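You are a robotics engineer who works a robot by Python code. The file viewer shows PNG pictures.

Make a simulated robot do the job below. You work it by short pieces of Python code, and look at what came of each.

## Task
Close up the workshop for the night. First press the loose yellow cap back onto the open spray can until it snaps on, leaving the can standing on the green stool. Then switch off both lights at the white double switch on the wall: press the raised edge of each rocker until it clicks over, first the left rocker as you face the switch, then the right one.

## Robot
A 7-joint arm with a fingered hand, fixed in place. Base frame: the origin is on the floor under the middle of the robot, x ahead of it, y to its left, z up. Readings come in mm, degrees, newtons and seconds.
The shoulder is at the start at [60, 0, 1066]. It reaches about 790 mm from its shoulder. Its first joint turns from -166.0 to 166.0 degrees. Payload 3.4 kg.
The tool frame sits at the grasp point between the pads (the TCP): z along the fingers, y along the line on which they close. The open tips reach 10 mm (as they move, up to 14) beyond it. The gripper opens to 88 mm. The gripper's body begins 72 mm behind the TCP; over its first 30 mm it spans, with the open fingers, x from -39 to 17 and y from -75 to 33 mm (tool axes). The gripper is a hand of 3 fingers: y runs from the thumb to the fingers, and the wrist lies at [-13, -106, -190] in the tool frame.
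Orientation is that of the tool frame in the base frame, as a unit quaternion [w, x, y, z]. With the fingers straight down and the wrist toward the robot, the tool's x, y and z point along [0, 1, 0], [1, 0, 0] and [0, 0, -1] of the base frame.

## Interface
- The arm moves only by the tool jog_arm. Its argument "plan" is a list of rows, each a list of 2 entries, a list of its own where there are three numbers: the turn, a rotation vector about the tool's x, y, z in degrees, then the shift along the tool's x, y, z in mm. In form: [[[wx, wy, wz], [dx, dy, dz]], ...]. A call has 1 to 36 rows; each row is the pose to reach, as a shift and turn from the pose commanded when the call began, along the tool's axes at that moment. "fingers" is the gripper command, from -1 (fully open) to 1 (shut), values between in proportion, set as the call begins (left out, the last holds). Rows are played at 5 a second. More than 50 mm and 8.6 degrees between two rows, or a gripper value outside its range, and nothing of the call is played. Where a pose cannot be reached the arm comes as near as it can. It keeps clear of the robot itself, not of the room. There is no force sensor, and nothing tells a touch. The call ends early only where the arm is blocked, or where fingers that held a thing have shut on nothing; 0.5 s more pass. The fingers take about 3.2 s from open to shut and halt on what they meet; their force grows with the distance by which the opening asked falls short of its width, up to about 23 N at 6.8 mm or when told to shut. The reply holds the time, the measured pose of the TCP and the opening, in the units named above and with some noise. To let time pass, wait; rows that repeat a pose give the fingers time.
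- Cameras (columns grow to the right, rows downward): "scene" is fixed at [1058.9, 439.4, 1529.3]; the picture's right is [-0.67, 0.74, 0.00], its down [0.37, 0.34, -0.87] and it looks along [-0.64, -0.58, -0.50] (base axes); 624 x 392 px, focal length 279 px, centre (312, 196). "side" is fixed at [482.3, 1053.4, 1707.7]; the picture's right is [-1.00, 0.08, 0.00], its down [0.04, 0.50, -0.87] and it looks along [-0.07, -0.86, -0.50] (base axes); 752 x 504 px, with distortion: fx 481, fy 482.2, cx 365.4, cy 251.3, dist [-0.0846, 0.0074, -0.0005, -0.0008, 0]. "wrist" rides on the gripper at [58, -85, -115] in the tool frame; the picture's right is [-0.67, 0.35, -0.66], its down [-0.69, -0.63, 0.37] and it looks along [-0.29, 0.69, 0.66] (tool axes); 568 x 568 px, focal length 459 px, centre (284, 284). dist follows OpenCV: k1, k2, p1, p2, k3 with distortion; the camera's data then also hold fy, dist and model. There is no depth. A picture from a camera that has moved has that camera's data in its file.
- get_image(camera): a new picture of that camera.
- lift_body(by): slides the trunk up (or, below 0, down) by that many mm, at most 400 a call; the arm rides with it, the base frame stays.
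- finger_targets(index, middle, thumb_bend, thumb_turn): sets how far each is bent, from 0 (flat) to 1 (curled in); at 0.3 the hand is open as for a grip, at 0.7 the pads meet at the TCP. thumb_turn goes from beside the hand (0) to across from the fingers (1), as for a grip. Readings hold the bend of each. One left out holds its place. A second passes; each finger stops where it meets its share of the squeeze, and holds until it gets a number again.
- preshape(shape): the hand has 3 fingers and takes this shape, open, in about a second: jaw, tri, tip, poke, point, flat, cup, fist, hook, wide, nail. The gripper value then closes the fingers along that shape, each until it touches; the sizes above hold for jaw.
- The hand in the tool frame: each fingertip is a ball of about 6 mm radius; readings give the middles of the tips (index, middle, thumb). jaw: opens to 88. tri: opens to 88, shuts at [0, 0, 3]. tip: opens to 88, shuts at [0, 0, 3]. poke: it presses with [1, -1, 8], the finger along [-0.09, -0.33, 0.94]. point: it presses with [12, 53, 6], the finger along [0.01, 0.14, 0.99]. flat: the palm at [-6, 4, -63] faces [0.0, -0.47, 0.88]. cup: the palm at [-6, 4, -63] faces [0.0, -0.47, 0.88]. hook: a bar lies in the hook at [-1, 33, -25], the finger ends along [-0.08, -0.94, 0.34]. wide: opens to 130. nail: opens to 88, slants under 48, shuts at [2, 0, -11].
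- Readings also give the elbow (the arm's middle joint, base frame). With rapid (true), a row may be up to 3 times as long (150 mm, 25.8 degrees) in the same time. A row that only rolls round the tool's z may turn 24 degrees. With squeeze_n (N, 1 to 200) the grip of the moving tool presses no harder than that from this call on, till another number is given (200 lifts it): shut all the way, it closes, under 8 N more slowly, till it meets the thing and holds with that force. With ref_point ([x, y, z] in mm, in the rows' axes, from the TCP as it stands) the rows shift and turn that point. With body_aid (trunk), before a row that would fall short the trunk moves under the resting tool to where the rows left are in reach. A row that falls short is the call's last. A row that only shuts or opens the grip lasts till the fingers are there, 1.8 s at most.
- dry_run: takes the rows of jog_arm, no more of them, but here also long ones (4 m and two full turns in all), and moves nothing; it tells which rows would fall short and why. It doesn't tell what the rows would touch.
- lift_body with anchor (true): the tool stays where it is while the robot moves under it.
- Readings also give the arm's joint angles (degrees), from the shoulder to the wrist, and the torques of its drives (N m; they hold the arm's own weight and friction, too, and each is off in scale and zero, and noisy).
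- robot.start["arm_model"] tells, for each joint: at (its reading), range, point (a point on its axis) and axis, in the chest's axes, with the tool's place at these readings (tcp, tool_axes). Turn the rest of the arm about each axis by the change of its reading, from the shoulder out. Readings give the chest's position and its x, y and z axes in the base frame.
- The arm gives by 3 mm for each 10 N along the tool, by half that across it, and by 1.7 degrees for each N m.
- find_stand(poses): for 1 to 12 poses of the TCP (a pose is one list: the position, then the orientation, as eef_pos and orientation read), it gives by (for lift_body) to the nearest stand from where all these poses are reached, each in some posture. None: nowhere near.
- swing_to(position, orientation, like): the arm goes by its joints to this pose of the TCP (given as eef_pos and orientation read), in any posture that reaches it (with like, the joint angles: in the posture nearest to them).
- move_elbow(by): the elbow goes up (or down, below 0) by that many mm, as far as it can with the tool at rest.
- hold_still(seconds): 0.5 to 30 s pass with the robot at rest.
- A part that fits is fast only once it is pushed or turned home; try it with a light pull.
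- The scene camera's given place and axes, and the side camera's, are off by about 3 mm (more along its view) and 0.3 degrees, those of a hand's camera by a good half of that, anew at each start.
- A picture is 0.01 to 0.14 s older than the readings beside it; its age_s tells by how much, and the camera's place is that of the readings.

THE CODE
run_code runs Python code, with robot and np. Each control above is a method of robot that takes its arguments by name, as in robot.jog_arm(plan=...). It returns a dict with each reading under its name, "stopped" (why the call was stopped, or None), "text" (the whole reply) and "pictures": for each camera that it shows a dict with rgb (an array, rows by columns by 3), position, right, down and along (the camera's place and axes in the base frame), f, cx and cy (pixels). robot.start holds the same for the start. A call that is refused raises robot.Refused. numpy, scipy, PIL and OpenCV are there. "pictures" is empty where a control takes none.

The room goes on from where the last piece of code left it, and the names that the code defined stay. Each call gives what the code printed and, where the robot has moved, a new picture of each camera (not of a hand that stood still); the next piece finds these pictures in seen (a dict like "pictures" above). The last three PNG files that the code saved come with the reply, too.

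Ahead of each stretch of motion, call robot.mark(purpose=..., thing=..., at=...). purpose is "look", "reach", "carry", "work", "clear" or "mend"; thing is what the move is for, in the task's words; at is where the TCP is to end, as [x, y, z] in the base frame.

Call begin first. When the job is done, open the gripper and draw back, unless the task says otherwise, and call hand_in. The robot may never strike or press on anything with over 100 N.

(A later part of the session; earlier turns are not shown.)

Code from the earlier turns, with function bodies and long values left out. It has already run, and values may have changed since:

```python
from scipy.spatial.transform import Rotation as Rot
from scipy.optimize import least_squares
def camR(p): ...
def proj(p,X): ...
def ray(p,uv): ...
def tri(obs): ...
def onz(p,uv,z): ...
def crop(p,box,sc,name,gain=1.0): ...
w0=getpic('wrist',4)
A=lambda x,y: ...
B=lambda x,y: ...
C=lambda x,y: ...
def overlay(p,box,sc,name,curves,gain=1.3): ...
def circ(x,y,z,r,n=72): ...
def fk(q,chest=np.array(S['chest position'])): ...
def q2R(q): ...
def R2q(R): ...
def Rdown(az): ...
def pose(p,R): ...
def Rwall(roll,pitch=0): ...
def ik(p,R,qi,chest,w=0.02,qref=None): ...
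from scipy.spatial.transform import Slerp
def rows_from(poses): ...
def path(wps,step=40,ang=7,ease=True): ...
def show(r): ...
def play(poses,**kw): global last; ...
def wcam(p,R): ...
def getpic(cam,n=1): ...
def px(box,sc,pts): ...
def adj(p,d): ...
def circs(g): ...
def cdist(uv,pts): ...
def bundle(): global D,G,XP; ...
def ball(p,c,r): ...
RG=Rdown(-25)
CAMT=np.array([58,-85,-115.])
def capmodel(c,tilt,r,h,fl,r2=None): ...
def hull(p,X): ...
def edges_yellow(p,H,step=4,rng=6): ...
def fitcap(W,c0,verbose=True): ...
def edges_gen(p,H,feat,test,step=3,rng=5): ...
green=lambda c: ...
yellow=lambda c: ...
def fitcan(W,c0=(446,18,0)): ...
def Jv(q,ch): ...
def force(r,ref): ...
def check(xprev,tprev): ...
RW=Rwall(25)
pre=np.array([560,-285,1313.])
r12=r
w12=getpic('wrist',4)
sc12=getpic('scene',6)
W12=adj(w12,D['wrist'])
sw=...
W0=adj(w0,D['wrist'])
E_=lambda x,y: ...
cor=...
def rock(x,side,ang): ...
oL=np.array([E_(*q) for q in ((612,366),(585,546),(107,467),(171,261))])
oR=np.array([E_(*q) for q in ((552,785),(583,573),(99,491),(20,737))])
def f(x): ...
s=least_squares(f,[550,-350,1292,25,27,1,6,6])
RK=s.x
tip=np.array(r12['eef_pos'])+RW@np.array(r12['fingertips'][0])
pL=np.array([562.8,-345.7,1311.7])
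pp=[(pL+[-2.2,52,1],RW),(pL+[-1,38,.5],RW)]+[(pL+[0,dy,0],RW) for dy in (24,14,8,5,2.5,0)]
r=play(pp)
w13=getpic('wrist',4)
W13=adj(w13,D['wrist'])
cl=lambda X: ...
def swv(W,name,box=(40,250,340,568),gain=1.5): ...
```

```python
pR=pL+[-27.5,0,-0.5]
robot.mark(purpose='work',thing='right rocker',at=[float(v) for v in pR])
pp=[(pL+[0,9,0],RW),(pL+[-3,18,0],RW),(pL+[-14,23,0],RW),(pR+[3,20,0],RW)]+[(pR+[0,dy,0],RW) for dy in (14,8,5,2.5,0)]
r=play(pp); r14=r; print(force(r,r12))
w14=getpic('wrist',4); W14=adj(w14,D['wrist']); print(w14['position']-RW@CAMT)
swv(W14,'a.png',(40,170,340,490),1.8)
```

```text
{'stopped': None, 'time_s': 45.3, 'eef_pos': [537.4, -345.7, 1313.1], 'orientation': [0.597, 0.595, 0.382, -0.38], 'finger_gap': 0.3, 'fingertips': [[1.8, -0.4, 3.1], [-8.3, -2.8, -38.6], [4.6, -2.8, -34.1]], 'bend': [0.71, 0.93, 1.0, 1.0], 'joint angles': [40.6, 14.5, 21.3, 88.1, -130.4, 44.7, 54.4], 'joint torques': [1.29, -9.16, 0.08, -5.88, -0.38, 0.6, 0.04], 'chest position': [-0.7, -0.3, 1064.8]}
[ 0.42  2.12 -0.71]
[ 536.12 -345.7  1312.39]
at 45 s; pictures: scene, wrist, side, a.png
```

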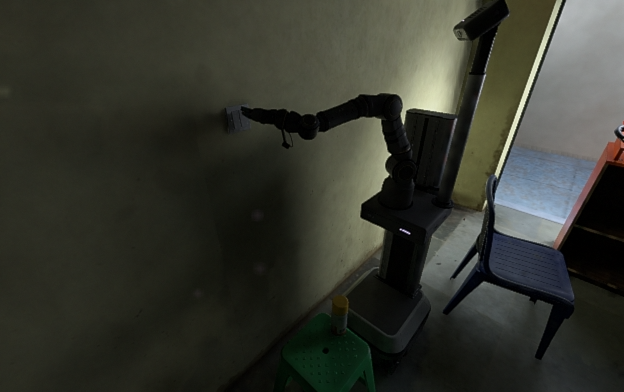

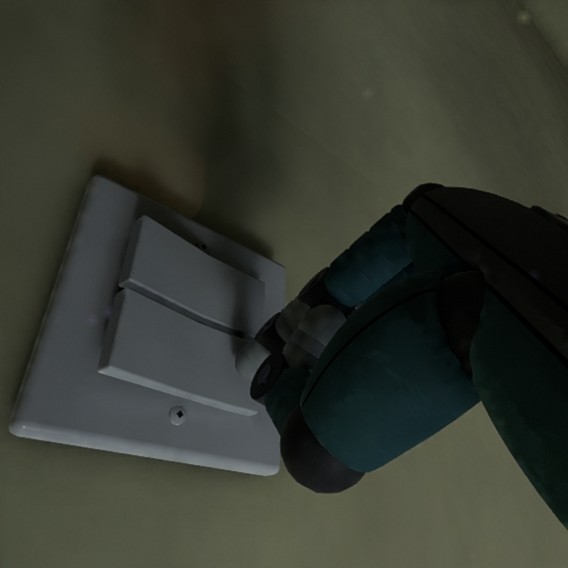

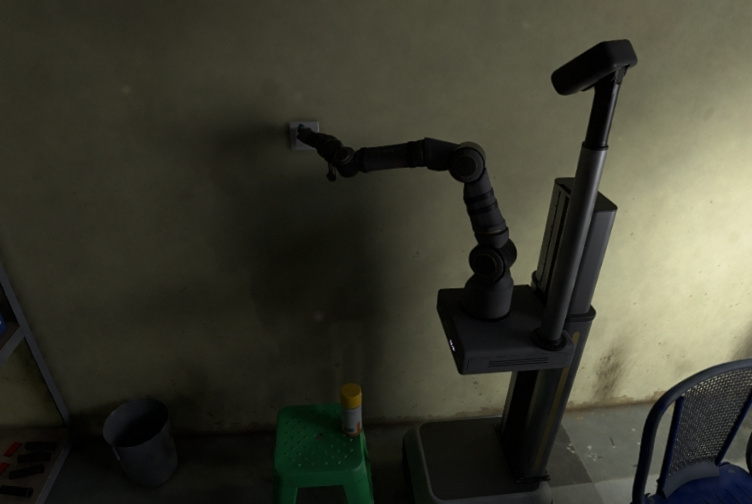

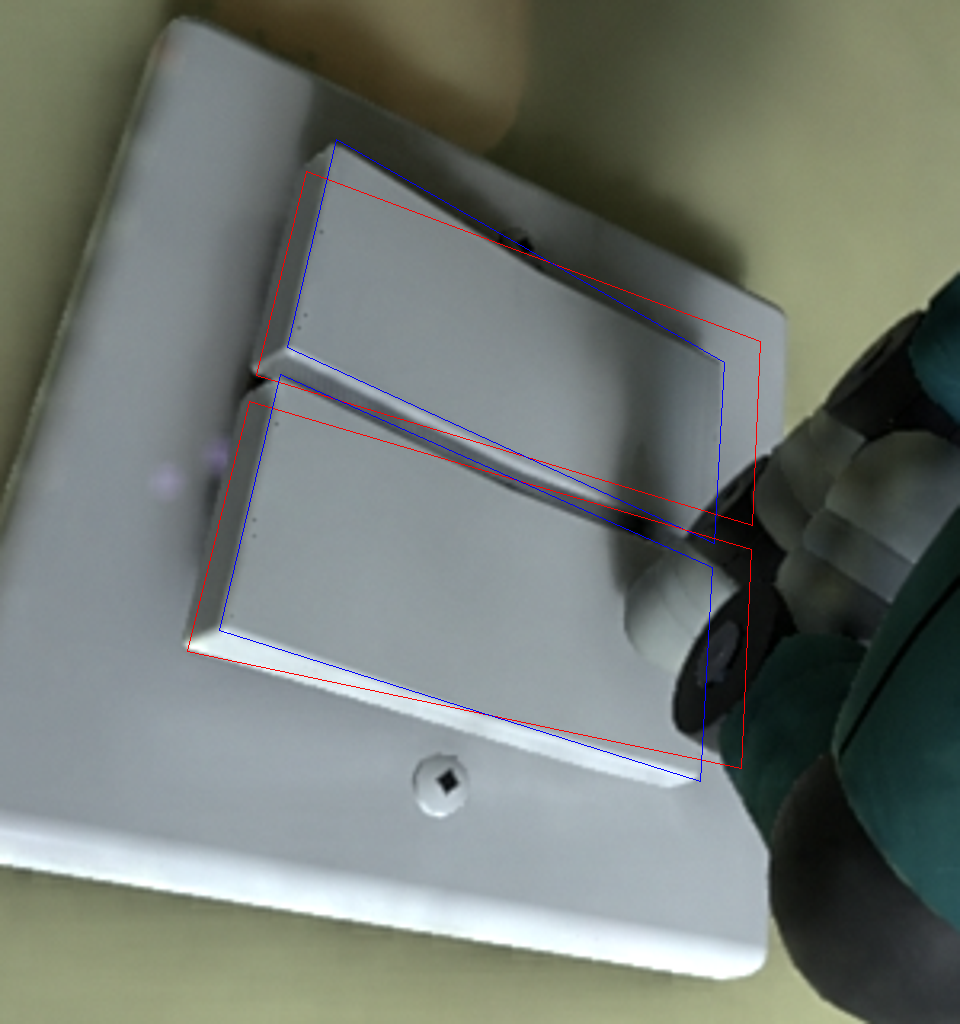

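```python
pE=pR+[-15,130,0]
robot.mark(purpose='clear',thing='double switch',at=[float(v) for v in pE])
r=play(path([(pR+[0,35,0],RW),(pE,RW)],step=28))
r=robot.preshape(shape='jaw'); show(r)
w15=getpic('wrist',4); sd15=getpic('side',8)
swv(adj(w15,D['wrist']),'a.png',(0,200,250,480),2.0)
crop(sd15,(270,365,395,490),7,'b.png',3.0)
```

```text
{'stopped': None, 'time_s': 46.9, 'eef_pos': [518.3, -214.5, 1314.4], 'orientation': [0.597, 0.595, 0.382, -0.379], 'finger_gap': 0.3, 'fingertips': [[2.4, 1.0, 3.1], [-8.3, -2.8, -38.6], [4.6, -2.8, -34.1]], 'bend': [0.71, 0.93, 1.0, 1.0], 'joint angles': [30.4, 3.4, 27.2, 100.9, -118.4, 59.3, 46.7], 'joint torques': [-0.24, -6.37, 0.73, -5.5, -0.46, 0.42, 0.02], 'chest position': [-0.9, -0.3, 1064.8]}
{'stopped': None, 'time_s': 47.8, 'eef_pos': [518.3, -214.7, 1314.3], 'orientation': [0.597, 0.596, 0.381, -0.38], 'finger_gap': 80.4, 'fingertips': [[5.6, 47.5, 3.2], [-8.9, 45.8, 4.9], [0.1, -46.0, 2.2]], 'bend': [0.32, 0.33, 0.35, 0.98], 'joint angles': [30.4, 3.5, 27.2, 100.9, -118.4, 59.3, 46.7], 'joint torques': [0.15, -6.76, 0.49, -5.45, -0.55, 0.32, 0.08], 'chest position': [-0.9, -0.3, 1064.8]}
at 48 s; pictures: scene, wrist, side, a.png, b.png
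```

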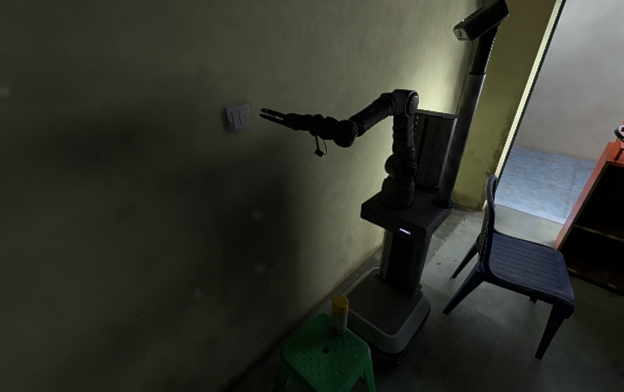

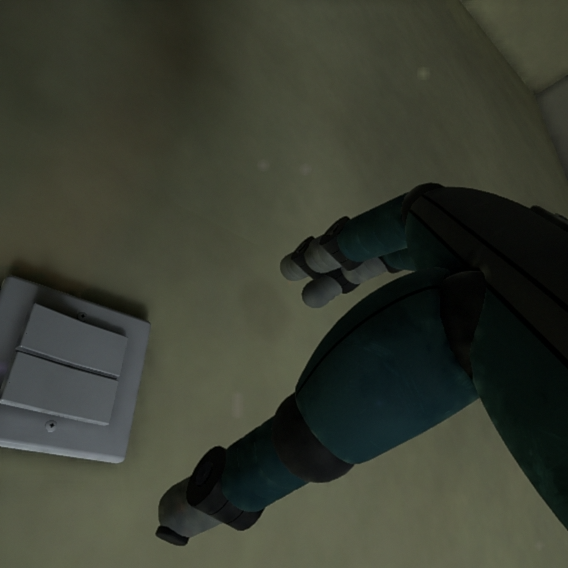

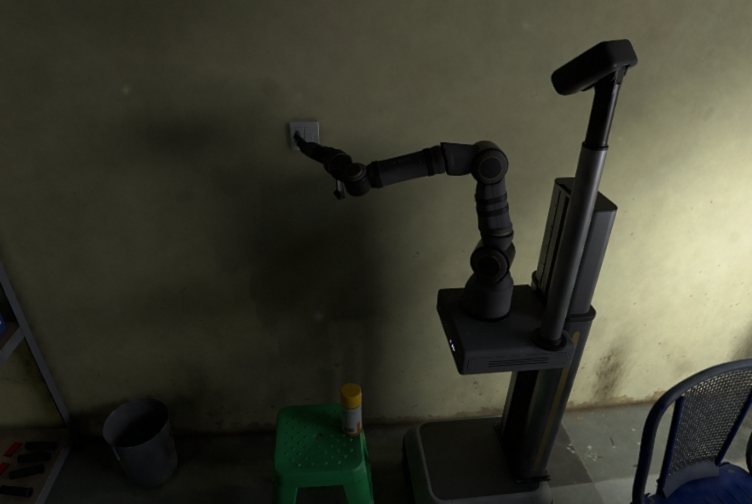

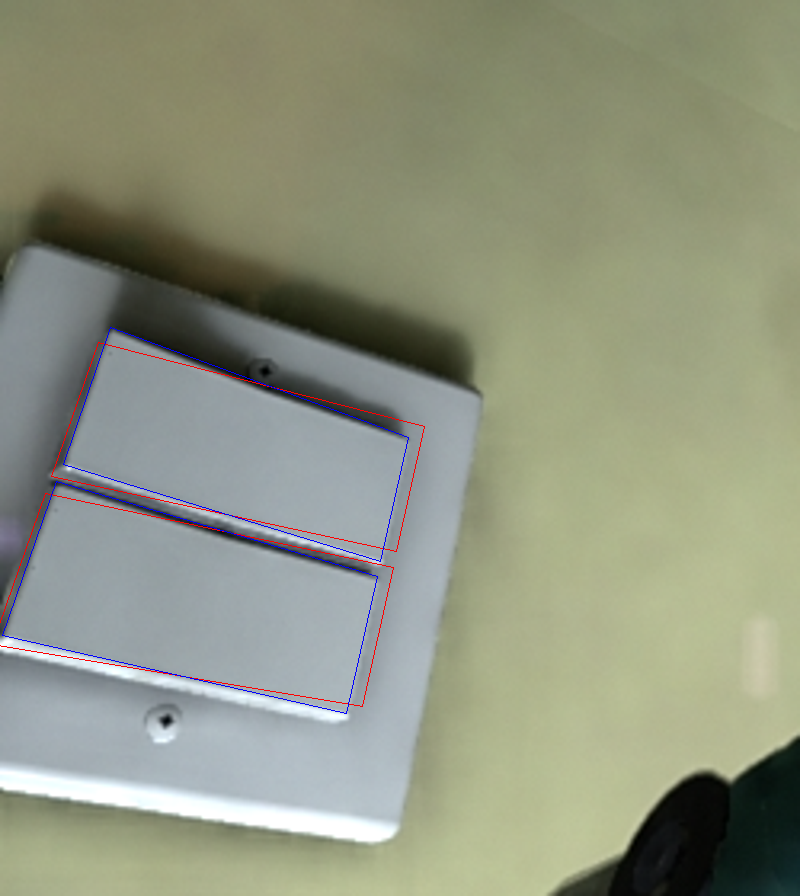

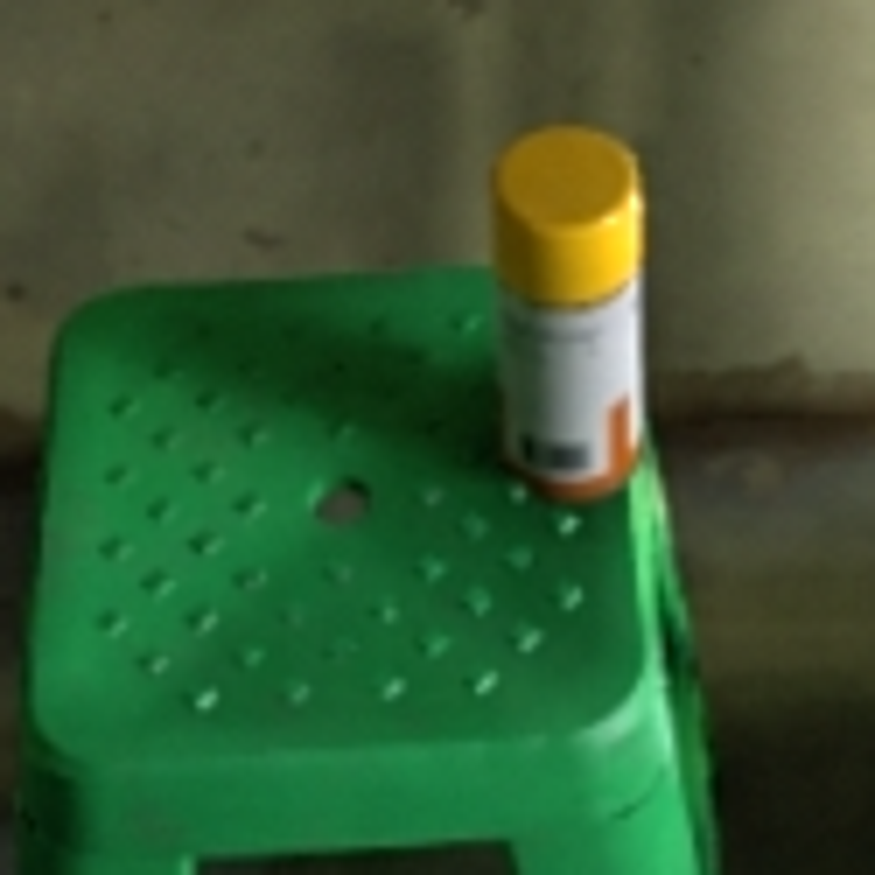

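Request:
hand_in()

```text
Handed in.
```

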